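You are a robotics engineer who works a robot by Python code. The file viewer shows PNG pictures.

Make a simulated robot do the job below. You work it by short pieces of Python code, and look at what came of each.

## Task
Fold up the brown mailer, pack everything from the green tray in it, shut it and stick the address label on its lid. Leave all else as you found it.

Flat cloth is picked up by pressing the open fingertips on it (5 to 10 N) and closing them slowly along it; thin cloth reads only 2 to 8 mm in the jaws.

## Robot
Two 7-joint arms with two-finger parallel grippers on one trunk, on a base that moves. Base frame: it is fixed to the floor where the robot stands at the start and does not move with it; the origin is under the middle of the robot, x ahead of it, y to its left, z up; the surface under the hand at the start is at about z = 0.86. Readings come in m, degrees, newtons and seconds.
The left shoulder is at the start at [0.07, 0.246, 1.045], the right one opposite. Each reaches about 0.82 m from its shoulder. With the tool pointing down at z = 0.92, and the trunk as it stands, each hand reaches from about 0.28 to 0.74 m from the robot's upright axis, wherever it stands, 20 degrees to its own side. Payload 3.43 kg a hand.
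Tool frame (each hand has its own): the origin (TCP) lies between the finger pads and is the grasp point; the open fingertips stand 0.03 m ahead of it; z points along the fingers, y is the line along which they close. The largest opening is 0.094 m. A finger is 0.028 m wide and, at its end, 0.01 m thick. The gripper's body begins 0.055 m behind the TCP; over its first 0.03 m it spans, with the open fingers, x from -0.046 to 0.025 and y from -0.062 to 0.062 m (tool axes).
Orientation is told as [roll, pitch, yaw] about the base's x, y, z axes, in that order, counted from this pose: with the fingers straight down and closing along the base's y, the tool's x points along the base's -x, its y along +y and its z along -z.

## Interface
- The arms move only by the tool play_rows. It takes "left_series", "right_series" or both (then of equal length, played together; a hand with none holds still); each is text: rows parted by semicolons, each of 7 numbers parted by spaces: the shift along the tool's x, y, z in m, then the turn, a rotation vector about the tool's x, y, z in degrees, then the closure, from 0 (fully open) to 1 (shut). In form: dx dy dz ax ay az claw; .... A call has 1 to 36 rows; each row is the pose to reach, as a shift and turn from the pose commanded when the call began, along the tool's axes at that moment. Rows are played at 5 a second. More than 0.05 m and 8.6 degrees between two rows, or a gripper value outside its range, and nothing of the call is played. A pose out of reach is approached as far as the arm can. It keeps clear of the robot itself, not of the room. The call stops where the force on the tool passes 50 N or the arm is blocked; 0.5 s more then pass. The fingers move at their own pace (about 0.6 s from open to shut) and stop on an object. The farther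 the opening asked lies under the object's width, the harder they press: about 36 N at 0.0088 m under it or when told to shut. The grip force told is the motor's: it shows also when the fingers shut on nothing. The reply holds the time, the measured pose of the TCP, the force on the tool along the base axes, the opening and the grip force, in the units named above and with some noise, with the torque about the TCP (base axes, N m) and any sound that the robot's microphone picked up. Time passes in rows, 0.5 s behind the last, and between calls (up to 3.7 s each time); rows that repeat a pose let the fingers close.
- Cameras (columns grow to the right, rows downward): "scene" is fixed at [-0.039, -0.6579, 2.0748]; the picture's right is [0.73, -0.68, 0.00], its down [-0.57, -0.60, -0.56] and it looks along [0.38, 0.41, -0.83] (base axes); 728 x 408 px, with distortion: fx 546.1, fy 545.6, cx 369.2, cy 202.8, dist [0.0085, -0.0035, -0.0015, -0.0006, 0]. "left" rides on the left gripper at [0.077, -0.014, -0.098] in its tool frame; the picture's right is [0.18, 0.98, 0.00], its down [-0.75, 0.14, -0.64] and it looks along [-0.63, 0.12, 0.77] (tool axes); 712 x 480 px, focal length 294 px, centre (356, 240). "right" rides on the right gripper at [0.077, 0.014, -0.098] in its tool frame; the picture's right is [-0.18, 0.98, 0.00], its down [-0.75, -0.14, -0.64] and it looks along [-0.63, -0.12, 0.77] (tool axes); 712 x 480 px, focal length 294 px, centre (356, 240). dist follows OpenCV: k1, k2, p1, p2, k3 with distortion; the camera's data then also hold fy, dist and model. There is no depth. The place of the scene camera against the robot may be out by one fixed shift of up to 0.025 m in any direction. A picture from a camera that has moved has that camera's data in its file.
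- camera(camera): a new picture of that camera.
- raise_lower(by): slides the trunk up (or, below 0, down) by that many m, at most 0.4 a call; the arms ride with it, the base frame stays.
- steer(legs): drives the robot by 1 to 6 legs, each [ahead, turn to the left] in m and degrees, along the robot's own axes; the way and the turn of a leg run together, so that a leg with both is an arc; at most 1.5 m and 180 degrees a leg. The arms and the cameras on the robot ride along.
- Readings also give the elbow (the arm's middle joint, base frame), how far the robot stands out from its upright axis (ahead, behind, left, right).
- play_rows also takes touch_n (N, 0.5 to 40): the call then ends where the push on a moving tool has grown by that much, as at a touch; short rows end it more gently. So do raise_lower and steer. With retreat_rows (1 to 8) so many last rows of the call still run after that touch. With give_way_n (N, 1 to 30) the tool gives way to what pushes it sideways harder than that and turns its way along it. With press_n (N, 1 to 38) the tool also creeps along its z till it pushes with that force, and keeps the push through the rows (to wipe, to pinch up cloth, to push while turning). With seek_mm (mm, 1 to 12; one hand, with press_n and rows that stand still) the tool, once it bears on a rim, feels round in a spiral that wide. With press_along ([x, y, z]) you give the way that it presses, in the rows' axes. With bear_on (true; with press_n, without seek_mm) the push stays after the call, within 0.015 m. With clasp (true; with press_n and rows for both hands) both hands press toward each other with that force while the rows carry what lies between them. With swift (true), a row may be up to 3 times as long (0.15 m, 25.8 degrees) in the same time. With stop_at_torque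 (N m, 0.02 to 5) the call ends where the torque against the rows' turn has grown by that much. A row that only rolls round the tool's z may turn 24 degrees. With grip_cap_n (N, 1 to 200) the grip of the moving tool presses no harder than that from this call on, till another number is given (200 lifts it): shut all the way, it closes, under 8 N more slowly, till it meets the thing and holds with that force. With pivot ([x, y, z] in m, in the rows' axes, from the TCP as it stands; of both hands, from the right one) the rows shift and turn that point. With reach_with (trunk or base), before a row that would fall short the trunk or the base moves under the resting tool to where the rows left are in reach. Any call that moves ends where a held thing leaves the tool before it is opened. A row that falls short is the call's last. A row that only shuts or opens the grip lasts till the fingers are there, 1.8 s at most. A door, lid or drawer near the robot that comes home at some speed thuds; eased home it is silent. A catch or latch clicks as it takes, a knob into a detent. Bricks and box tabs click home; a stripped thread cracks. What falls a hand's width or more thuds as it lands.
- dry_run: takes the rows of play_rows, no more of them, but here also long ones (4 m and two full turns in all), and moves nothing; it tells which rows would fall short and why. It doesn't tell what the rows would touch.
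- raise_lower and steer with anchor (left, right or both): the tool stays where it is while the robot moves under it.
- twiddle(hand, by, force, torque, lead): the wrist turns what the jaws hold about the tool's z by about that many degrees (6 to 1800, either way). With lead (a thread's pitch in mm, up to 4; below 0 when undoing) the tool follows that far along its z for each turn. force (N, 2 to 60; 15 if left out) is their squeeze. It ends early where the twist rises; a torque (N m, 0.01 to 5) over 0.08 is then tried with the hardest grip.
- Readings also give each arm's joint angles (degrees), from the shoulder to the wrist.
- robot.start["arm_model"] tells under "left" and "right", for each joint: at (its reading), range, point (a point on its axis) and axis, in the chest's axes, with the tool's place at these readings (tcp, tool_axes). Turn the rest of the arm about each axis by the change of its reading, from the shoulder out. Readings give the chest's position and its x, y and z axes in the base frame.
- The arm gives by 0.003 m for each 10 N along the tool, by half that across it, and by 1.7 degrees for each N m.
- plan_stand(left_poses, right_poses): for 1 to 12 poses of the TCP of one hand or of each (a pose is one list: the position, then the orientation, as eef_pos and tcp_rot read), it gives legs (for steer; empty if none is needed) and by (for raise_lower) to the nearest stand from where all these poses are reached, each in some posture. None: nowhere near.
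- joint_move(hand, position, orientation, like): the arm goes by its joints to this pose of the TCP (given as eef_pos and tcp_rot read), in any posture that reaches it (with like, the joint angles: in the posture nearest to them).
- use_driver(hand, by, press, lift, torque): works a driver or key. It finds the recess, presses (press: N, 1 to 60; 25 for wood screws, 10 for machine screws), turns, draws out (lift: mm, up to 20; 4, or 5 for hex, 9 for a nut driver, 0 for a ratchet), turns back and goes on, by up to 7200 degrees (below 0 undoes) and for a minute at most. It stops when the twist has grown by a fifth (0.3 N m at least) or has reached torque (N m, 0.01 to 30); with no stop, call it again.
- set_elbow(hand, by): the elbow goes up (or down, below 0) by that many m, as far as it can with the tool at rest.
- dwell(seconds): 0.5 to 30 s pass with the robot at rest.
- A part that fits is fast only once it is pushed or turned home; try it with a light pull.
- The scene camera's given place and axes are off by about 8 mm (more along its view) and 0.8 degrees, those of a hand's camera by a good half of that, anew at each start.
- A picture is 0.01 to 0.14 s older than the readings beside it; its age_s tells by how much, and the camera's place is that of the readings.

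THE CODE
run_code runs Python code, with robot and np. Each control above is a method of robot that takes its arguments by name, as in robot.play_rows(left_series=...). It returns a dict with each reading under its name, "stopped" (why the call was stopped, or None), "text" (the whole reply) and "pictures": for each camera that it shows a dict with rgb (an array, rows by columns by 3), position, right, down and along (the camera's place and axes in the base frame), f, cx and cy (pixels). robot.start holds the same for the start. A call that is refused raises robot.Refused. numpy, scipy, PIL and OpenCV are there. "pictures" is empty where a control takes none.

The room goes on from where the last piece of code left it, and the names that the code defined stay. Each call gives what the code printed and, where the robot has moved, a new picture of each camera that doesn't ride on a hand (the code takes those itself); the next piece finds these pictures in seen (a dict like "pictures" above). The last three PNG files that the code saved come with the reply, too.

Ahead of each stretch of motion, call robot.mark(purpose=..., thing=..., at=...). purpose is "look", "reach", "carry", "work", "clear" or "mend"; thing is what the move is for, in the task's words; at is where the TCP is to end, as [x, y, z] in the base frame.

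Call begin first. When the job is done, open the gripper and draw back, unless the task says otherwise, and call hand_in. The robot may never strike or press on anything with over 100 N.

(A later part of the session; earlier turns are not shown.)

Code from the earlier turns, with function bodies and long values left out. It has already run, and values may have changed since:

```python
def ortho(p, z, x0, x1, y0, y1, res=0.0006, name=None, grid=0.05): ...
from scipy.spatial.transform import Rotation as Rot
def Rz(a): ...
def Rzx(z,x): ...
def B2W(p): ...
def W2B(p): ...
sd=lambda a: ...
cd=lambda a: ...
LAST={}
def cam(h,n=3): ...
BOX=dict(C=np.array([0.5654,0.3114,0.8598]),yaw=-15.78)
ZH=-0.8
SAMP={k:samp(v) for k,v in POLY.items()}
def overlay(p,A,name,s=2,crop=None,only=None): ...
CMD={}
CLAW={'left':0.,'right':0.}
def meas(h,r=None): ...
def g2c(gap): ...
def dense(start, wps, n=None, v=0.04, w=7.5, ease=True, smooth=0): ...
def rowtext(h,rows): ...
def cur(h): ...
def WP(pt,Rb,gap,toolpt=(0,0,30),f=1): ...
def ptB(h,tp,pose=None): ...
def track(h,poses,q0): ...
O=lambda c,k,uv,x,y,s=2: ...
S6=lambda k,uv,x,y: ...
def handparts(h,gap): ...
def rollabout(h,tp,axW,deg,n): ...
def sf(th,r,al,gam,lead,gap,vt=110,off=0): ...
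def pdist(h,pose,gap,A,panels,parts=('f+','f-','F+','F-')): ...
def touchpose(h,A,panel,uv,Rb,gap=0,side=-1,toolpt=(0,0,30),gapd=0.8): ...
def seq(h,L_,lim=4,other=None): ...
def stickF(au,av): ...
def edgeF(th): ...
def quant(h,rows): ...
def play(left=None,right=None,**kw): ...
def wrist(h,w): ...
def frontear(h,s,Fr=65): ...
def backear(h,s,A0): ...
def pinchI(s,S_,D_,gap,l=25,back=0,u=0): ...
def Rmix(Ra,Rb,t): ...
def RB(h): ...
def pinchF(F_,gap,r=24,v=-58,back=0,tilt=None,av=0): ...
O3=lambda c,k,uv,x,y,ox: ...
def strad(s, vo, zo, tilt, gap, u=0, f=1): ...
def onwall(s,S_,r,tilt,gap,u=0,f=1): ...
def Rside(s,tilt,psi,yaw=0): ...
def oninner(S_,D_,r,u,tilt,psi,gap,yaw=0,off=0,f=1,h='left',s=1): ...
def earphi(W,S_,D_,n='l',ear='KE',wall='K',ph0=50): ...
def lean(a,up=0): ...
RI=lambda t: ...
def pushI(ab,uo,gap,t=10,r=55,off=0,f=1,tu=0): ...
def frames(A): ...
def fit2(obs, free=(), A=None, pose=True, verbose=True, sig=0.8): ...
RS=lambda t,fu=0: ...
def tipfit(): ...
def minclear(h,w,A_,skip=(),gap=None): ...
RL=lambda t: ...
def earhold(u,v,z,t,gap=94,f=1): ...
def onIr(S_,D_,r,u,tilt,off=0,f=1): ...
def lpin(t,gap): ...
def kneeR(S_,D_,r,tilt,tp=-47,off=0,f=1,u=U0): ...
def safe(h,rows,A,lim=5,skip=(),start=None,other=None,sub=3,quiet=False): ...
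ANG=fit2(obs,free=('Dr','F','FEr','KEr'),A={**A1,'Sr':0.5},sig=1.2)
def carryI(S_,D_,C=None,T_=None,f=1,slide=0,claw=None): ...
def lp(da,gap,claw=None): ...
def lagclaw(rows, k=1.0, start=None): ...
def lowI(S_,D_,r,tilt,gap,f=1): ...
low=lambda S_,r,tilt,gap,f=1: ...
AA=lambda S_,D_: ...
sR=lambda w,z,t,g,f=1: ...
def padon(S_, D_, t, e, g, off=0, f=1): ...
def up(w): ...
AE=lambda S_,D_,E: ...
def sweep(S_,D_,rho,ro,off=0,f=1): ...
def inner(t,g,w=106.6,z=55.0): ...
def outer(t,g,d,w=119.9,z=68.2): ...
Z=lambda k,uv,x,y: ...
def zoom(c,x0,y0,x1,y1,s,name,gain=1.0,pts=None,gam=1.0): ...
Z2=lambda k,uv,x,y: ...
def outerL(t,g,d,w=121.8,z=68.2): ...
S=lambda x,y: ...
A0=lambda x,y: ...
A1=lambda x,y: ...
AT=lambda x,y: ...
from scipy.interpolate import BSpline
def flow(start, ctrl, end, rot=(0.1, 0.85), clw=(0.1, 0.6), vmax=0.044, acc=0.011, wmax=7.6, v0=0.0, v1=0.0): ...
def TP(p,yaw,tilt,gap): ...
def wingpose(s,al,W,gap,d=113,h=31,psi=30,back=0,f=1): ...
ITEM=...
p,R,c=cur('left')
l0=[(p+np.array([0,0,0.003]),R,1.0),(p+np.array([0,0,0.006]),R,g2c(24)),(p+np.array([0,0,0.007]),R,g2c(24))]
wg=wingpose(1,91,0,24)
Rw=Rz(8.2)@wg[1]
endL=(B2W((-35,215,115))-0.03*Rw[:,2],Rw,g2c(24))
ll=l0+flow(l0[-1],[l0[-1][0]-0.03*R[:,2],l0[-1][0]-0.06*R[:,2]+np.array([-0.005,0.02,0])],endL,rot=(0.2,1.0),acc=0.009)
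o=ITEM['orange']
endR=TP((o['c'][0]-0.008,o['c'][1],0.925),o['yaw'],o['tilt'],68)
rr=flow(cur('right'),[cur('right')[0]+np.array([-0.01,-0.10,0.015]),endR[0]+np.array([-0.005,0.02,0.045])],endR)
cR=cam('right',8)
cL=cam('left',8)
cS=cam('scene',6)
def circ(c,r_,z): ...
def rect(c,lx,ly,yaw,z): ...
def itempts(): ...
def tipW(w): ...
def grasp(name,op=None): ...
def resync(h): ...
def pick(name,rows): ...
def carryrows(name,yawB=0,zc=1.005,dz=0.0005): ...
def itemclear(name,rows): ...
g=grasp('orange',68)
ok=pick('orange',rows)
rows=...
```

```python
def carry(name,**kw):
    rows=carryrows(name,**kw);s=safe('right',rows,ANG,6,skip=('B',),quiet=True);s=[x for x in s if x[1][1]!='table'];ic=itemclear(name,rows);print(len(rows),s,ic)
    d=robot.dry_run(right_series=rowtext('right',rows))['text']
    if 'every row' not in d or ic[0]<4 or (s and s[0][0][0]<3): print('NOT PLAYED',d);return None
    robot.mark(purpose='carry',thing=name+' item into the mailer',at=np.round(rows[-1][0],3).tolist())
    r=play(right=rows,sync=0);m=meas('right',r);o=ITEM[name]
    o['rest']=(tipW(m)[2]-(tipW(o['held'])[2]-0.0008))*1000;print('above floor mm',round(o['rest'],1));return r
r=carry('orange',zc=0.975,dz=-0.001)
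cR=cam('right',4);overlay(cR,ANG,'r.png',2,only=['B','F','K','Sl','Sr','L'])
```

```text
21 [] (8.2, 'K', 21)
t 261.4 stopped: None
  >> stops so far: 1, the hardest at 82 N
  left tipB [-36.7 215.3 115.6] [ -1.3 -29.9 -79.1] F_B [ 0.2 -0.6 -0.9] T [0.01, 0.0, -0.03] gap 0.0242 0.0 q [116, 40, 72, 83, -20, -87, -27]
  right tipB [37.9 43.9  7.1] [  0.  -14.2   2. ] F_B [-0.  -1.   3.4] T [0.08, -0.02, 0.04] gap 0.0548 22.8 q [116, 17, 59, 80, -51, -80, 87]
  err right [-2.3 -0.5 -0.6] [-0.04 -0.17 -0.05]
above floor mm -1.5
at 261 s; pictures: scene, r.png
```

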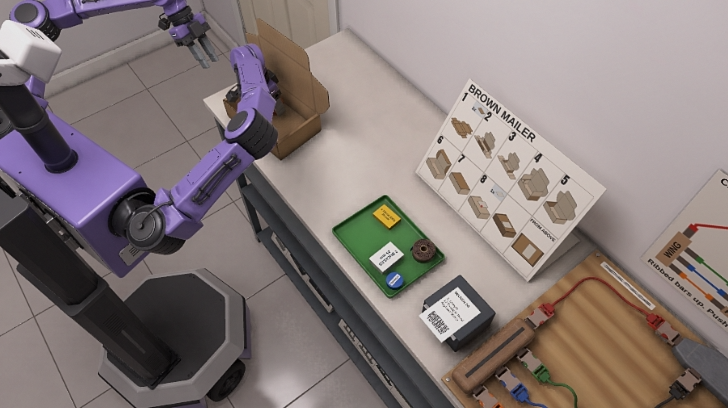

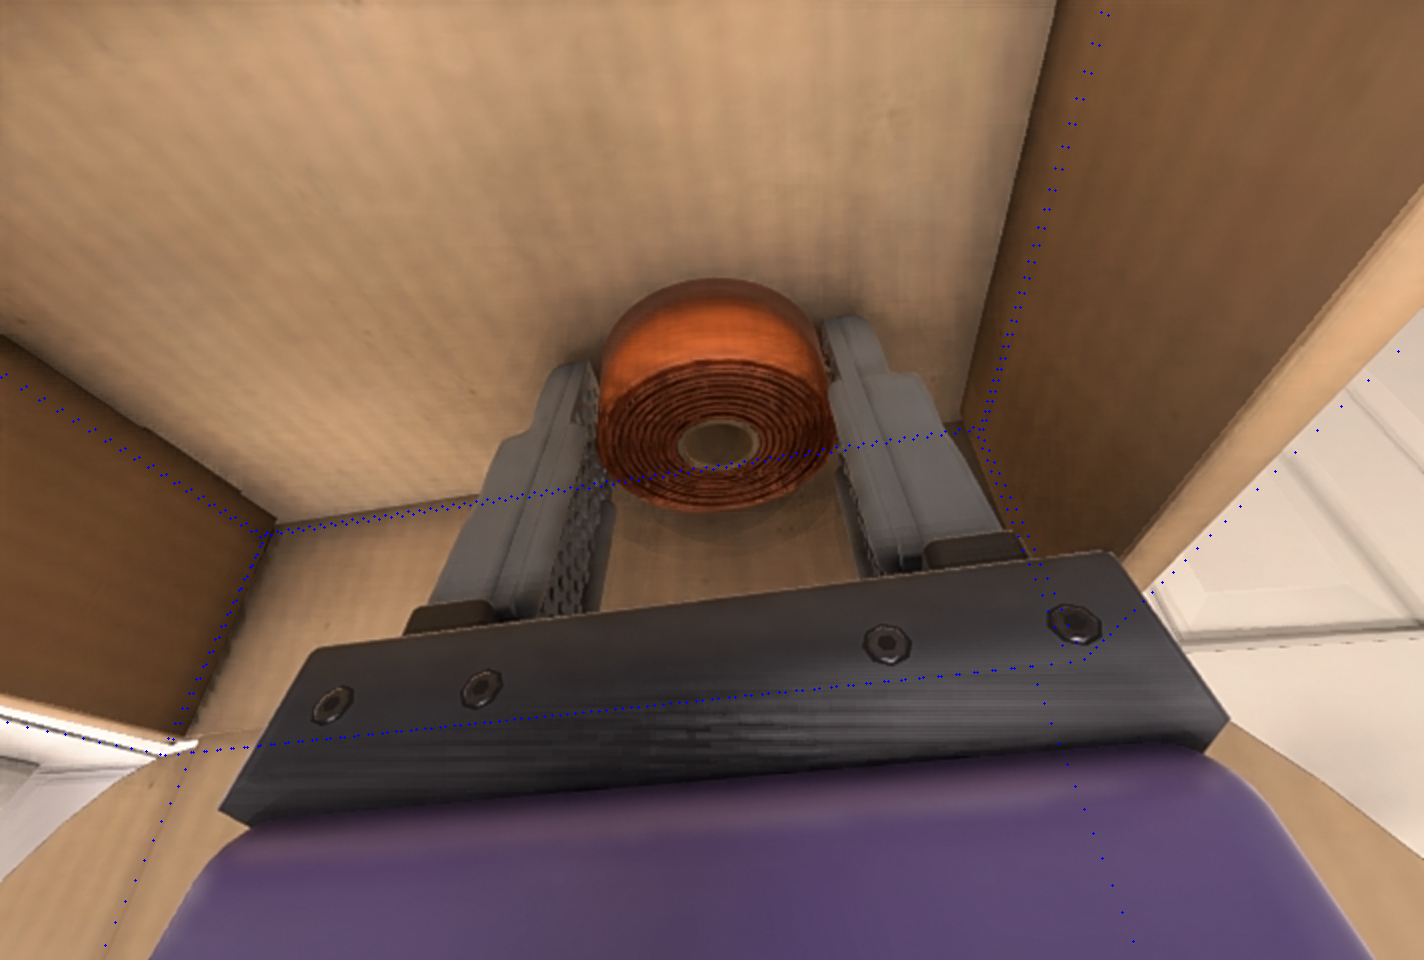

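```python
def fetch(prev,name,op,hover=0.035,zc=0.965,direct=False):
    s=cur('right');o=ITEM[prev];c=g2c(o['gap']+9)
    r0=[(s[0],s[1],c),(s[0]+np.array([0,0,0.0005]),s[1],c)]
    g=grasp(name,op);e=g if direct else (g[0]-hover*g[1][:,2],g[1],g[2])
    up_=lambda w,z,b=0:np.array([w[0][0]-b,w[0][1],z])
    rows=r0+flow(r0[-1],[up_(s,0.94,0.004),up_(s,zc+0.035,0.015),up_(s,zc+0.045,0.03)+np.array([0,-0.08,0]),up_(e,zc+0.02,0.01)+np.array([0,0.07,0]),up_(e,max(0.95,e[0][2]+0.03),0.004)],e,rot=(0.2,0.85),clw=(0.35,0.65),acc=0.010)
    sf=[x for x in safe('right',rows,ANG,6,skip=('B',),quiet=True) if x[1][1]!='table'];print(len(rows),sf)
    d=robot.dry_run(right_series=rowtext('right',rows))['text']
    if 'every row' not in d or (sf and sf[0][0][0]<3): print('NOT PLAYED',d);return None
    if direct: return pick(name,rows)
    robot.mark(purpose='reach',thing=name+' item from the green tray',at=np.round(g[0],3).tolist())
    return play(right=rows,sync=0)
r=fetch('orange','brown',64)
if r:
    cR=cam('right',6);zoom(cR,0,0,712,480,2,'r.png',pts=itempts());print(r['right_elbow'],np.round(tipW(meas('right')),4),np.round(tipW(cur('right')),4))
```

```text
25 []
t 267.1 stopped: None
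  >> stops so far: 1, the hardest at 82 N
  left tipB [-36.3 215.3 115.3] [ -1.3 -29.9 -79.1] F_B [ 0.4 -0.8  1. ] T [0.02, 0.0, 0.02] gap 0.0242 0.1 q [116, 40, 72, 83, -20, -87, -27]
  right tipB [ -31.6 -597.3   42.2] [ -0.1 -14.1  -5.6] F_B [ 0.8 -0.3  1. ] T [-0.03, 0.0, 0.0] gap 0.0639 0.1 q [145, 90, 46, 69, -60, -105, 28]
  err right [-0.3 -0.3 -0.4] [-0.06 -0.07  0.34]
[0.1261, -0.195, 1.0555] [ 0.4944 -0.2935  0.9031] [ 0.4946 -0.2931  0.9035]
at 267 s; pictures: scene, r.png
```

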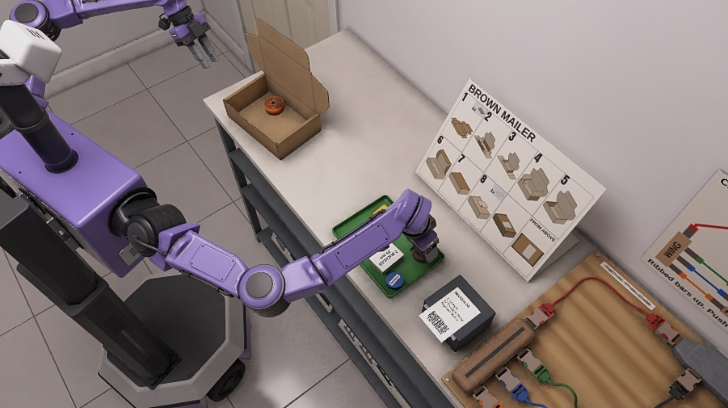

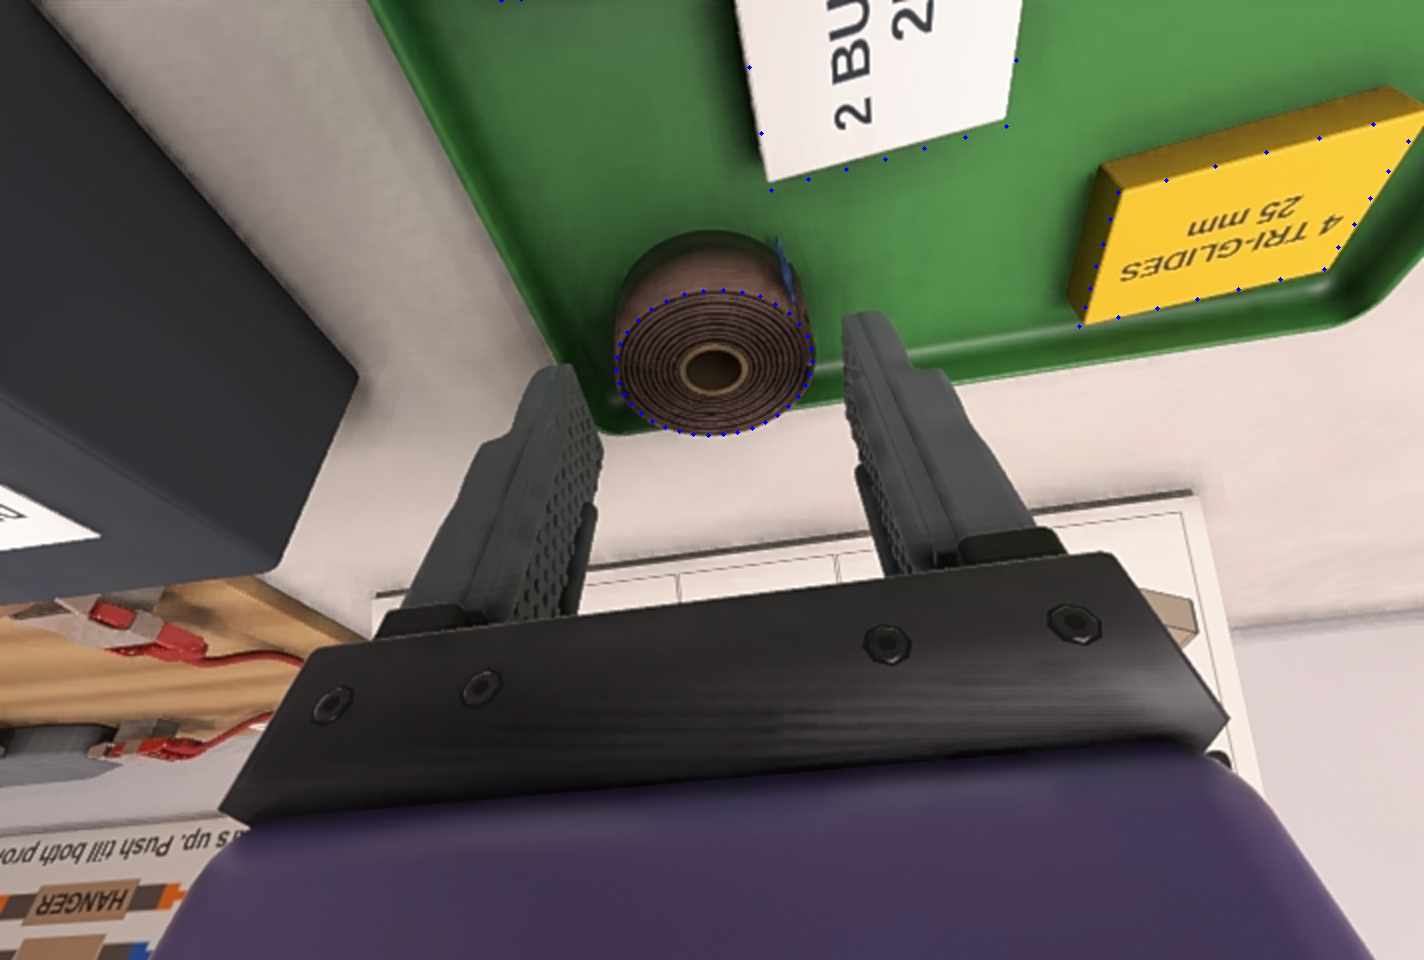

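```python
g=grasp('brown',64);g=(g[0]+np.array([0,0.0007,0]),g[1],g[2])
rows=[(p,R,CLAW['right']) for p,R,c in dense(cur('right'),[g],n=4)]
ITEM['brown']['uv']=(40,-45)
if pick('brown',rows):
    r=carry('brown',zc=0.975,dz=-0.0005)
    cR=cam('right',4);overlay(cR,ANG,'r.png',2,only=['B','F','K','Sl','Sr','L'])
```

```text
t 269.2 stopped: None
  >> left_mean force: [-0.01, 0.3, 0.27]
  >> right_mean force: [-0.17, 0.23, 0.33]
  >> stops so far: 1, the hardest at 82 N
  left tipB [-36.4 215.4 115.3] [ -1.3 -29.9 -79.1] F_B [ 0.5 -0.4 -0.4] T [0.0, -0.01, -0.02] gap 0.0242 0.1 q [116, 40, 72, 83, -20, -87, -27]
  right tipB [ -21.6 -596.8    8.9] [ -0.1 -14.1  -5.6] F_B [ 0.4 -0.4  0.5] T [-0.03, 0.0, -0.04] gap 0.0552 28.7 q [142, 89, 43, 68, -60, -97, 24]
  err right [ 1.8 -0.4  0. ] [-0.17 -0.11  0.29]
tip [ 0.5049 -0.2936  0.8695]
22 [] (8.7, 'K', 22)
t 274.2 stopped: None
  >> stops so far: 1, the hardest at 82 N
  left tipB [-36.3 215.5 115.2] [ -1.3 -29.9 -79.1] F_B [0.5 0.9 0. ] T [0.01, 0.0, -0.04] gap 0.0242 0.1 q [116, 40, 72, 83, -20, -87, -27]
  right tipB [ 39.1 -45.6   8.8] [ -0.2 -14.    2.2] F_B [ 0.2  0.7 -0.4] T [0.03, -0.01, -0.01] gap 0.0552 28.5 q [120, 31, 55, 90, -54, -78, 82]
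  err right [-1.1 -1.1  1. ] [-0.24  0.05  0.14]
above floor mm 0.5
at 274 s; pictures: scene, r.png
```

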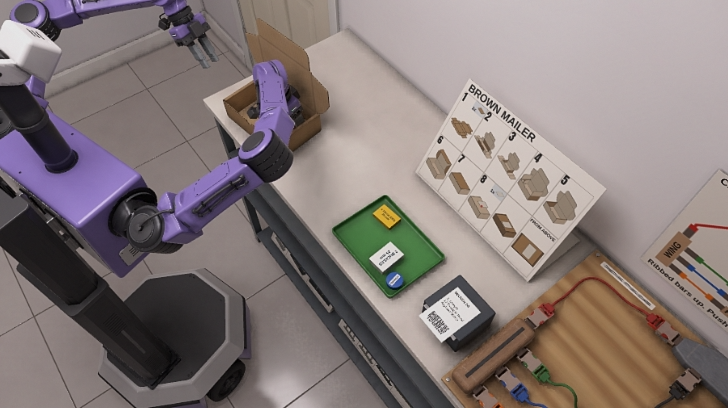

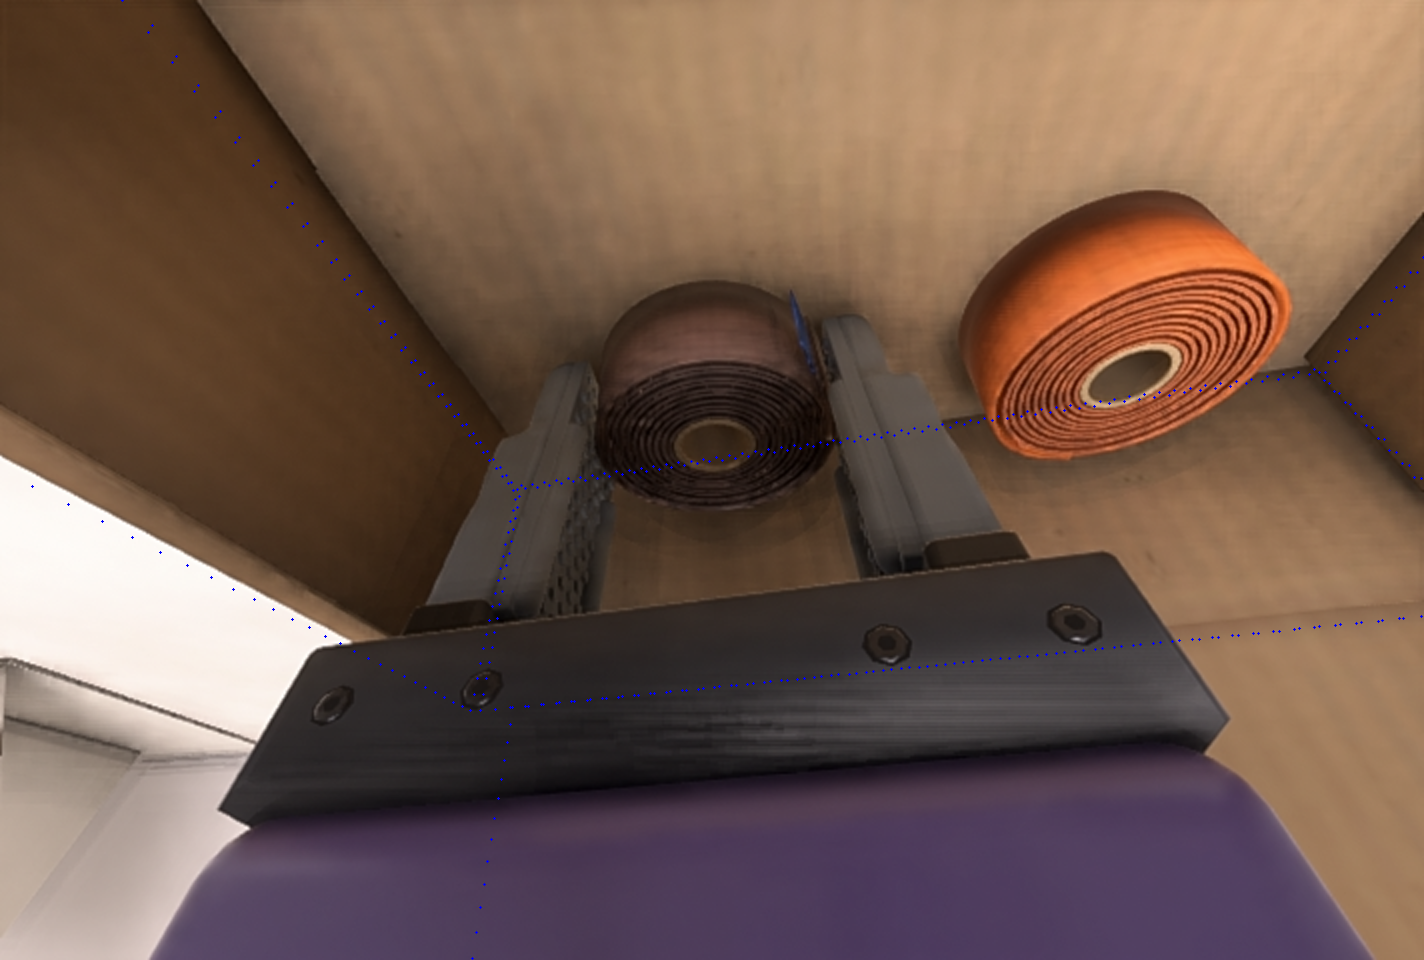

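```python
CMD['right']=(CMD['right'][0],CMD['right'][1])
ITEM['white'].update(c=(0.4285,-0.2432),uv=(-23.5,62),rad=36,z=0.8665)
def fetch(prev,name,op,hover=0.035,zc=0.965,direct=False):
    s=cur('right');o=ITEM[prev];c=g2c(o['gap']+9);dz=np.array([0,0,-max(0,o['rest'])/1000])
    r0=([(s[0]+dz,s[1],s[2])] if o['rest']>1.0 else [])+[(s[0]+dz,s[1],c),(s[0]+dz+np.array([0,0,0.0005]),s[1],c)]
    g=grasp(name,op);e=g if direct else (g[0]-hover*g[1][:,2],g[1],g[2])
    up_=lambda w,z,b=0:np.array([w[0][0]-b,w[0][1],z]);k=1 if o['tilt'] else 0
    rows=r0+flow(r0[-1],[up_(s,0.94,0.004*k),up_(s,zc+0.035,0.015*k),up_(s,zc+0.045,0.03*k)+np.array([0,-0.08,0]),up_(e,zc+0.02)+np.array([0,0.07,0]),up_(e,0.975),up_(e,max(0.935,e[0][2]+0.015))],e,rot=(0.2,0.8),clw=(0.35,0.65),acc=0.010)
    sf=[x for x in safe('right',rows,ANG,6,skip=('B',),quiet=True) if x[1][1]!='table'];print(len(rows),sf)
    print([np.round(tipW(w)*1000).astype(int).tolist() for w in rows[-6:]])
    d=robot.dry_run(right_series=rowtext('right',rows))['text']
    if 'every row' not in d or (sf and sf[0][0][0]<3): print('NOT PLAYED',d);return None
    if direct: return pick(name,rows)
    robot.mark(purpose='reach',thing=name+' item from the green tray',at=np.round(g[0],3).tolist())
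    return play(right=rows,sync=0)
if fetch('brown','white',60,direct=True):
    cR=cam('right',4);zoom(cR,0,0,712,480,2,'r0.png',pts=itempts())
    r=carry('white',zc=0.975,dz=-0.0007)
    cR=cam('right',4);overlay(cR,ANG,'r.png',2,only=['B','F','K','Sl','Sr','L'])
```

```text
24 []
[[429, -217, 945], [428, -235, 932], [429, -242, 909], [428, -243, 885], [428, -243, 871], [428, -243, 866]]
t 280.5 stopped: None
  >> left_mean force: [0.15, -0.16, 0.36]
  >> right_mean force: [-0.08, 0.24, 0.17]
  >> stops so far: 1, the hardest at 82 N
  left tipB [-36.4 215.3 115.3] [ -1.3 -29.9 -79.1] F_B [-0.8  0.4  0. ] T [0.0, -0.01, 0.0] gap 0.0242 0.1 q [116, 40, 72, 83, -20, -87, -27]
  right tipB [ -95.1 -545.9    6.5] [ 0.2  0.  -1.3] F_B [-0.4  0.1  0.7] T [-0.02, -0.03, 0.0] gap 0.0485 21.6 q [148, 98, 45, 83, -53, -128, 44]
  err right [ 0.6 -1.1 -0.1] [0.18 0.01 0.31]
tip [ 0.4291 -0.2442  0.8664]
23 [] (9.9, 'F', 19.25)
t 285.6 stopped: None
  >> stops so far: 1, the hardest at 82 N
  left tipB [-36.5 215.5 115.4] [ -1.3 -29.9 -79.1] F_B [ 0.2 -1.  -0.3] T [0.02, 0.02, 0.03] gap 0.0242 0.1 q [116, 40, 72, 83, -20, -87, -27]
  right tipB [-25.3  61.2   6.1] [0.1 0.  2.1] F_B [0.6 0.7 2.4] T [0.1, -0.03, -0.02] gap 0.0482 20.7 q [116, 15, 60, 80, -34, -89, 88]
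  err right [-2.2 -0.3  1.6] [0.09 0.02 0.15]
above floor mm 1.1
at 286 s; pictures: scene, r0.png, r.png
```

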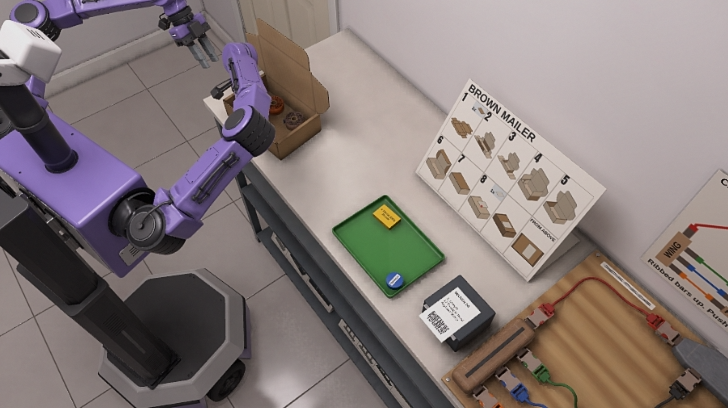

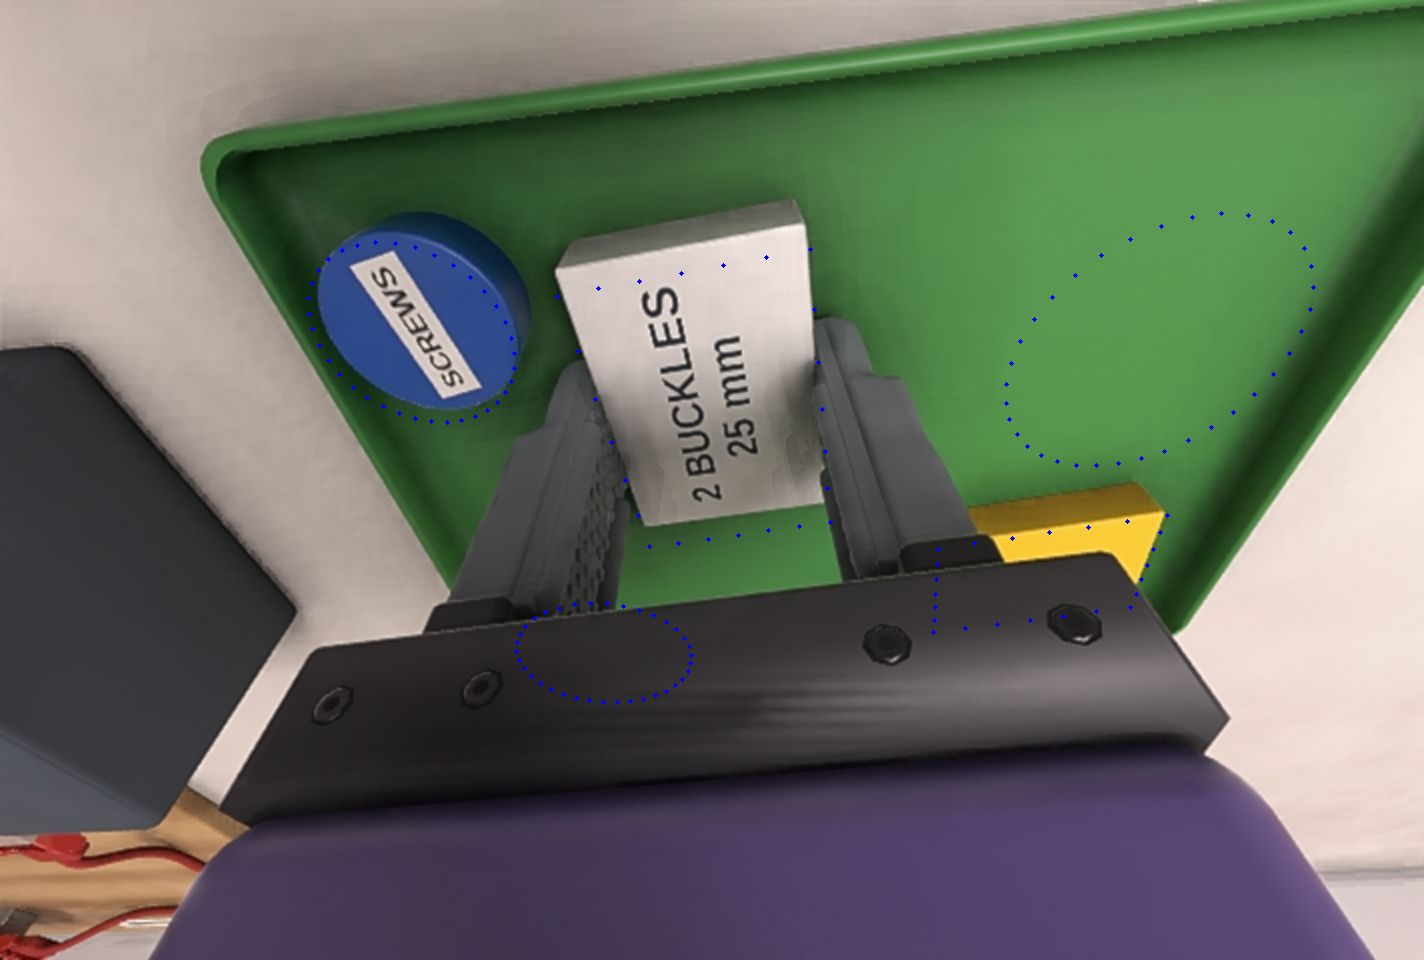

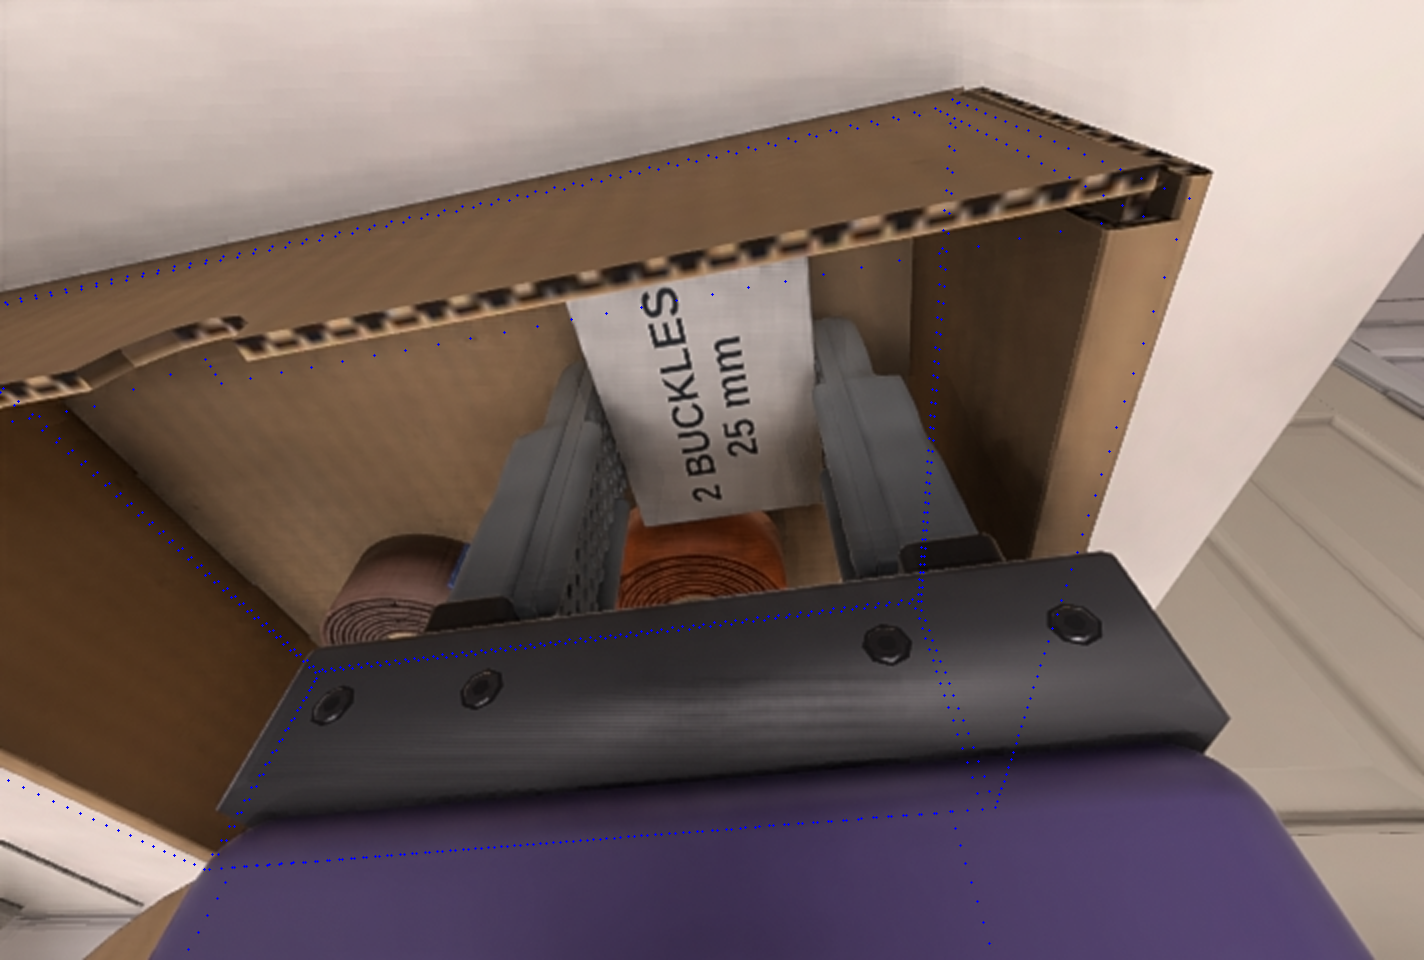

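```python
cL=cam('left',4)
obs=[O(cR,'Sl',(-77.5,187.8,-1.6),1212,173),O(cR,'Ml',(-74,194.3,-1.6),1102,231),O(cR,'F',(-145.3,9,0),246,361),O(cR,'B',((-77.5,-110,-1.6),(-77.5,110,-1.6)),960,89),O(cR,'B',((-77.5,-110,-1.6),(-77.5,110,-1.6)),4,290),O(cR,'Il',((-70,261.4,-1.6),(70,261.4,-1.6)),912,260),O(cR,'Ir',((-70,-261.4,-1.6),(70,-261.4,-1.6)),64,402)]
fit2(obs,A=ANG,sig=1.2)
ITEM['white']['rest']=0
ITEM['yellow'].update(c=(0.5102,-0.1580),uv=(-36,-55),rad=32,z=0.8655)
if fetch('white','yellow',73,direct=True):
    cR=cam('right',4);zoom(cR,0,0,712,480,2,'r0.png',pts=itempts())
    r=carry('yellow',zc=0.975,dz=-0.0007)
    cR=cam('right',4);overlay(cR,ANG,'r.png',2,only=['B','F','K','Sl','Sr','L'])
```

```text
d [-0.9  1.6 -0. ] box {'C': array([0.5052, 0.3053, 0.8612]), 'yaw': 1.933589851162706} {} res [ 4.2 12.3  0.3  0.3  0.2  0.3  0.5]
24 []
[[510, -131, 946], [510, -149, 933], [510, -157, 909], [510, -158, 885], [510, -158, 870], [510, -158, 866]]
t 291.9 stopped: None
  >> left_mean force: [-0.21, 0.12, -0.27]
  >> right_mean force: [-0.11, 0.23, 0.6]
  >> stops so far: 1, the hardest at 82 N
  left tipB [-35.7 213.8 115.2] [ -1.3 -29.9 -79.1] F_B [-0.1  0.4 -0.2] T [0.0, 0.01, -0.03] gap 0.0242 0.1 q [116, 40, 72, 83, -20, -88, -27]
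  right tipB [  -9.9 -465.     5.2] [-0.1  0.   0.3] F_B [-0.3  0.3  0.9] T [-0.02, 0.0, 0.03] gap 0.0604 16.4 q [126, 77, 53, 76, -47, -109, 42]
  err right [ 0.8 -1.1  0. ] [-0.12  0.02  0.24]
tip [ 0.511  -0.1591  0.8655]
19 [] (1.8, 'F', 15.25)
NOT PLAYED every row is in reach
at 292 s; pictures: scene, r0.png, r.png
```

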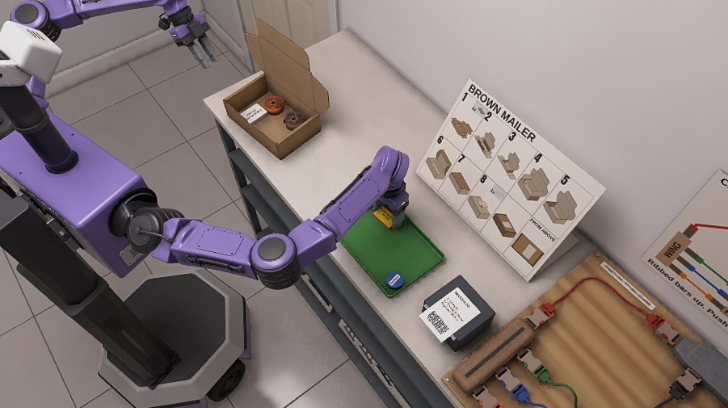

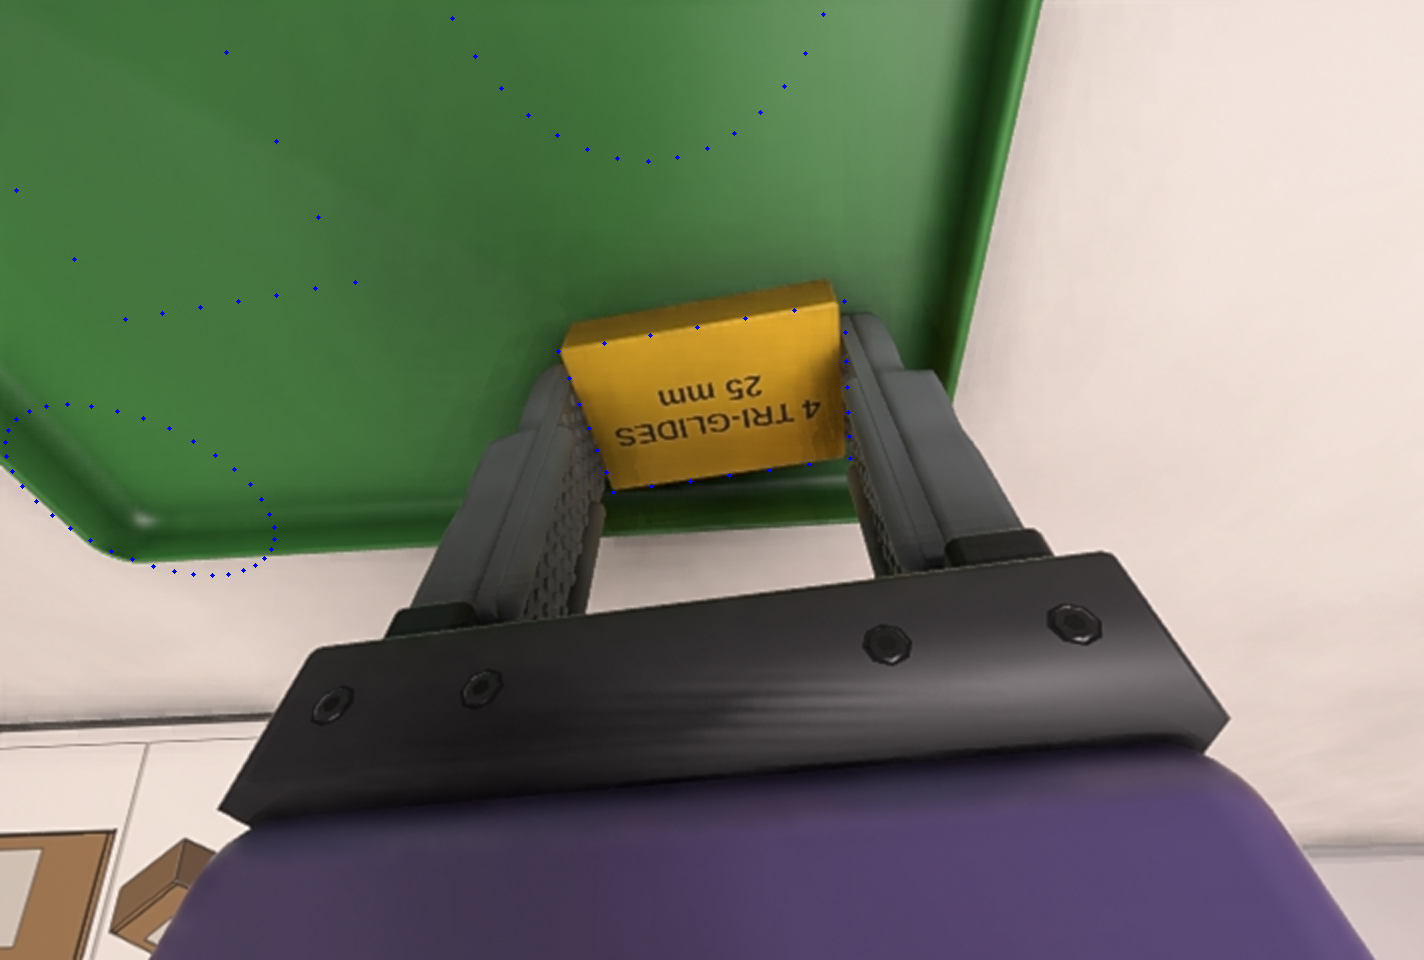

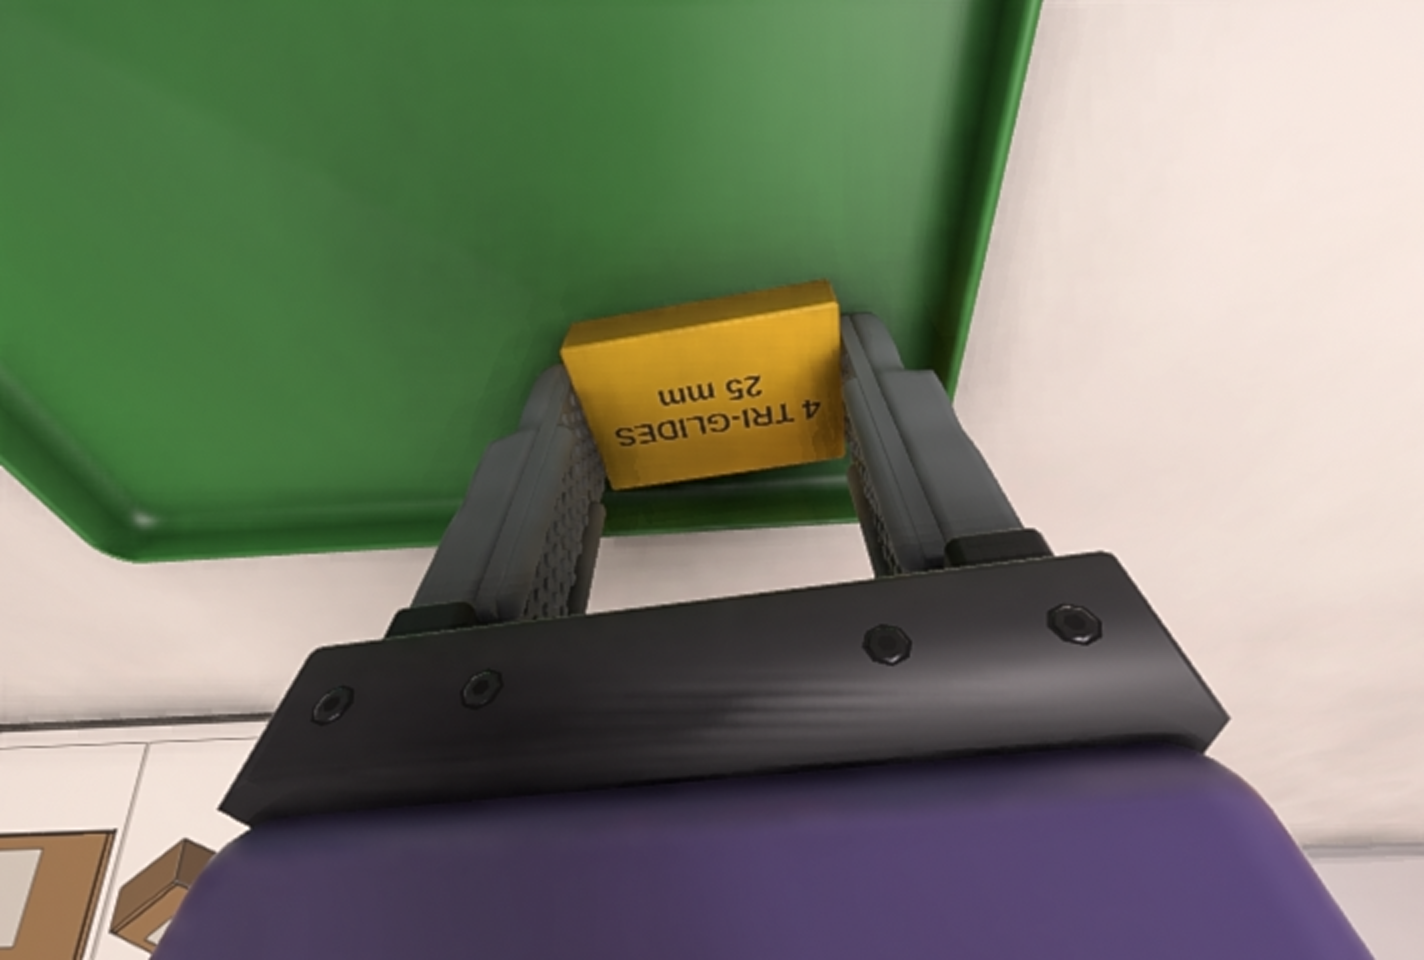

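```python
def carryrows(name,yawB=0,zc=1.005,dz=0.0005):
    o=ITEM[name];s=cur('right');u,v=o['uv']
    e=TP((*B2W((u,v,0))[:2],tipW(s)[2]-0.0008+dz),BOX['yaw']+yawB,o['tilt'],0);e=(e[0],e[1],s[2])
    up_=lambda w,z:np.array([w[0][0],w[0][1],z])
    return flow(s,[up_(s,0.95),up_(s,zc+0.03)+np.array([0,0.03,0]),up_(e,zc+0.04)+np.array([0,-0.05,0]),up_(e,zc+0.02),up_(e,0.94)],e,rot=(0.15,0.8),acc=0.010)
ITEM['yellow'].update(uv=(-33,-56))
r=carry('yellow',zc=0.975,dz=-0.0007)
cR=cam('right',4);overlay(cR,ANG,'r.png',2,only=['B','F','K','Sl','Sr','L'])
```

```text
19 [] (11.7, 'F', 18)
t 296.1 stopped: None
  >> stops so far: 1, the hardest at 82 N
  left tipB [-35.6 214.  115.3] [ -1.3 -29.9 -79.1] F_B [0.2 0.4 0.1] T [0.01, 0.0, 0.04] gap 0.0242 0.0 q [116, 40, 72, 83, -20, -87, -27]
  right tipB [-32.9 -56.5   4.3] [-0.1 -0.3  2. ] F_B [1.7 0.2 1.8] T [-0.04, 0.01, 0.02] gap 0.0604 15.6 q [120, 36, 58, 97, -41, -90, 86]
  err right [-0.4 -0.1  0.7] [-0.1  -0.25 -0.02]
above floor mm -0.0
at 296 s; pictures: scene, r.png
```

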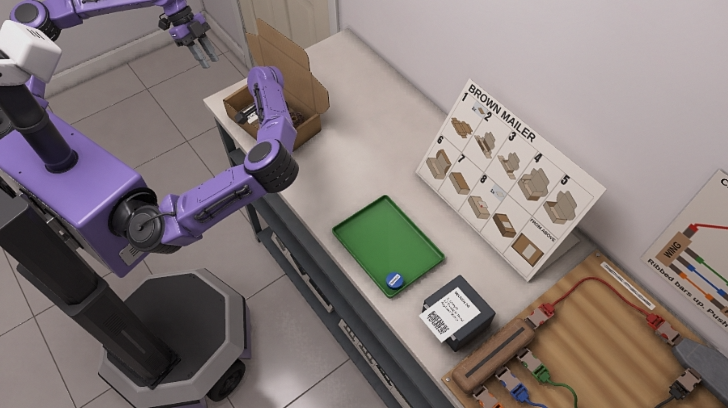

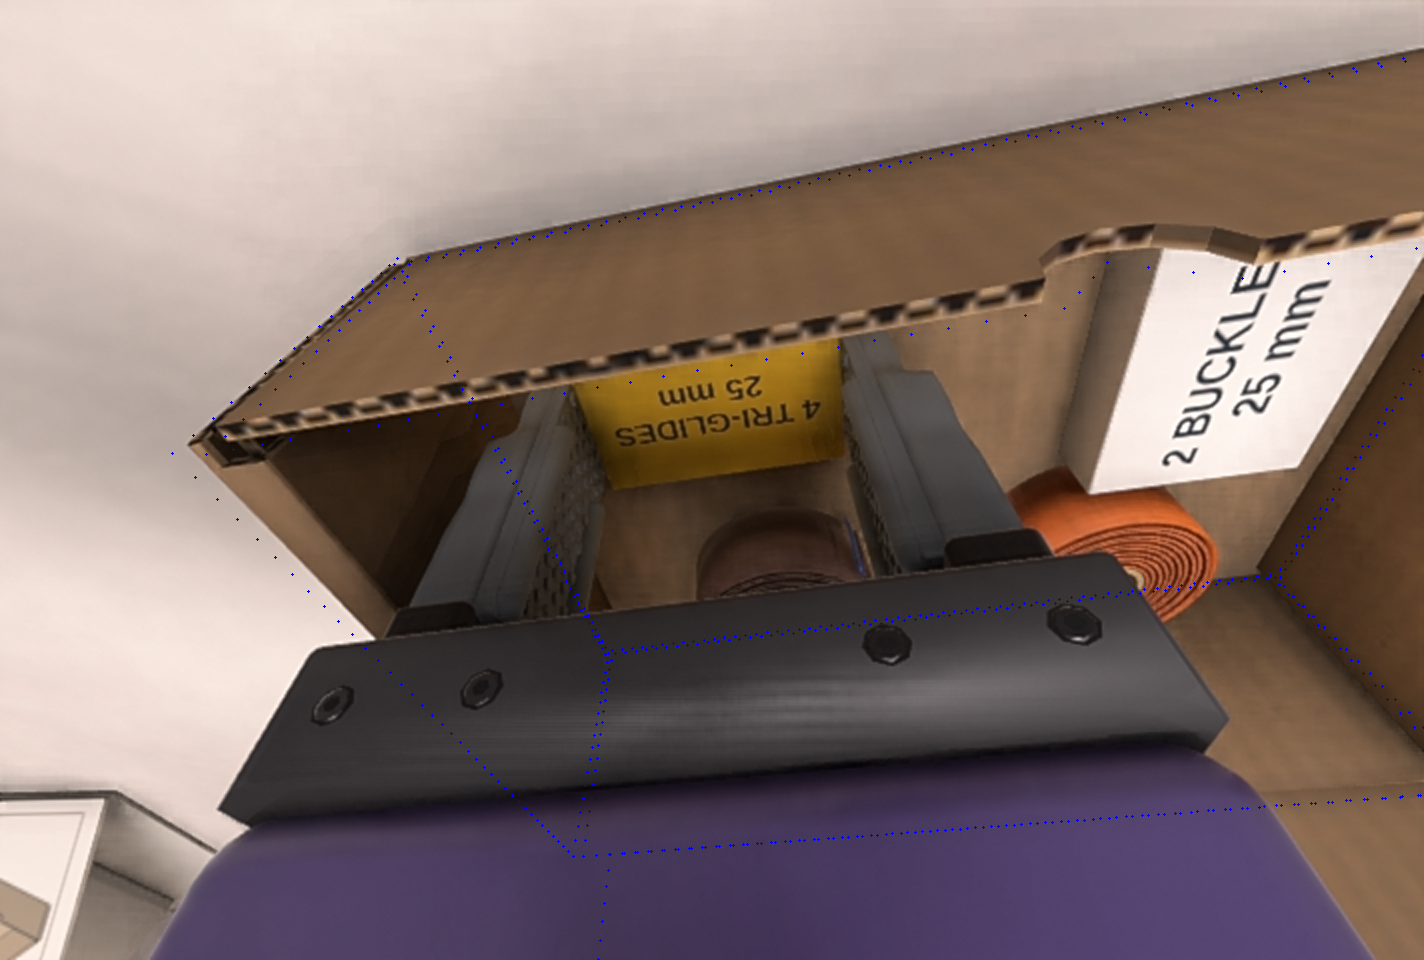

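```python
ITEM['tin'].update(c=(0.3950,-0.2998),uv=(-27,6),yaw=84,z=0.866)
r=fetch('yellow','tin',48,hover=0.025)
if r:
    cR=cam('right',10);zoom(cR,0,0,712,480,2,'r.png',pts=circ(ITEM['tin']['c'],0.02025,0.879));print(np.round(tipW(meas('right')),4),np.round(tipW(cur('right')),4))
    cRlab=cR
    ortho(cR,0.8735,0.34,0.45,-0.35,-0.24,0.00016,'o.png',0.01)
```

```text
26 []
[[398, -246, 951], [395, -275, 945], [395, -293, 931], [395, -299, 910], [395, -300, 896], [395, -300, 891]]
t 302.1 stopped: None
  >> stops so far: 1, the hardest at 82 N
  left tipB [-35.7 213.6 115.3] [ -1.3 -29.9 -79.1] F_B [ 0.3 -0.3  0.1] T [0.01, 0.03, 0.03] gap 0.0242 0.2 q [116, 40, 72, 83, -20, -88, -27]
  right tipB [-130.  -603.3   29.2] [-0.1  0.2 84.2] F_B [ 0.5  0.4 -0.3] T [-0.01, -0.01, -0.01] gap 0.0483 0.1 q [148, 102, 55, 78, -51, -141, -43]
  err right [ 0.3 -0.8 -0.7] [-0.11 -0.11  0.15]
[ 0.3953 -0.3007  0.8903] [ 0.395  -0.2998  0.891 ]
at 302 s; pictures: scene, r.png, o.png
```

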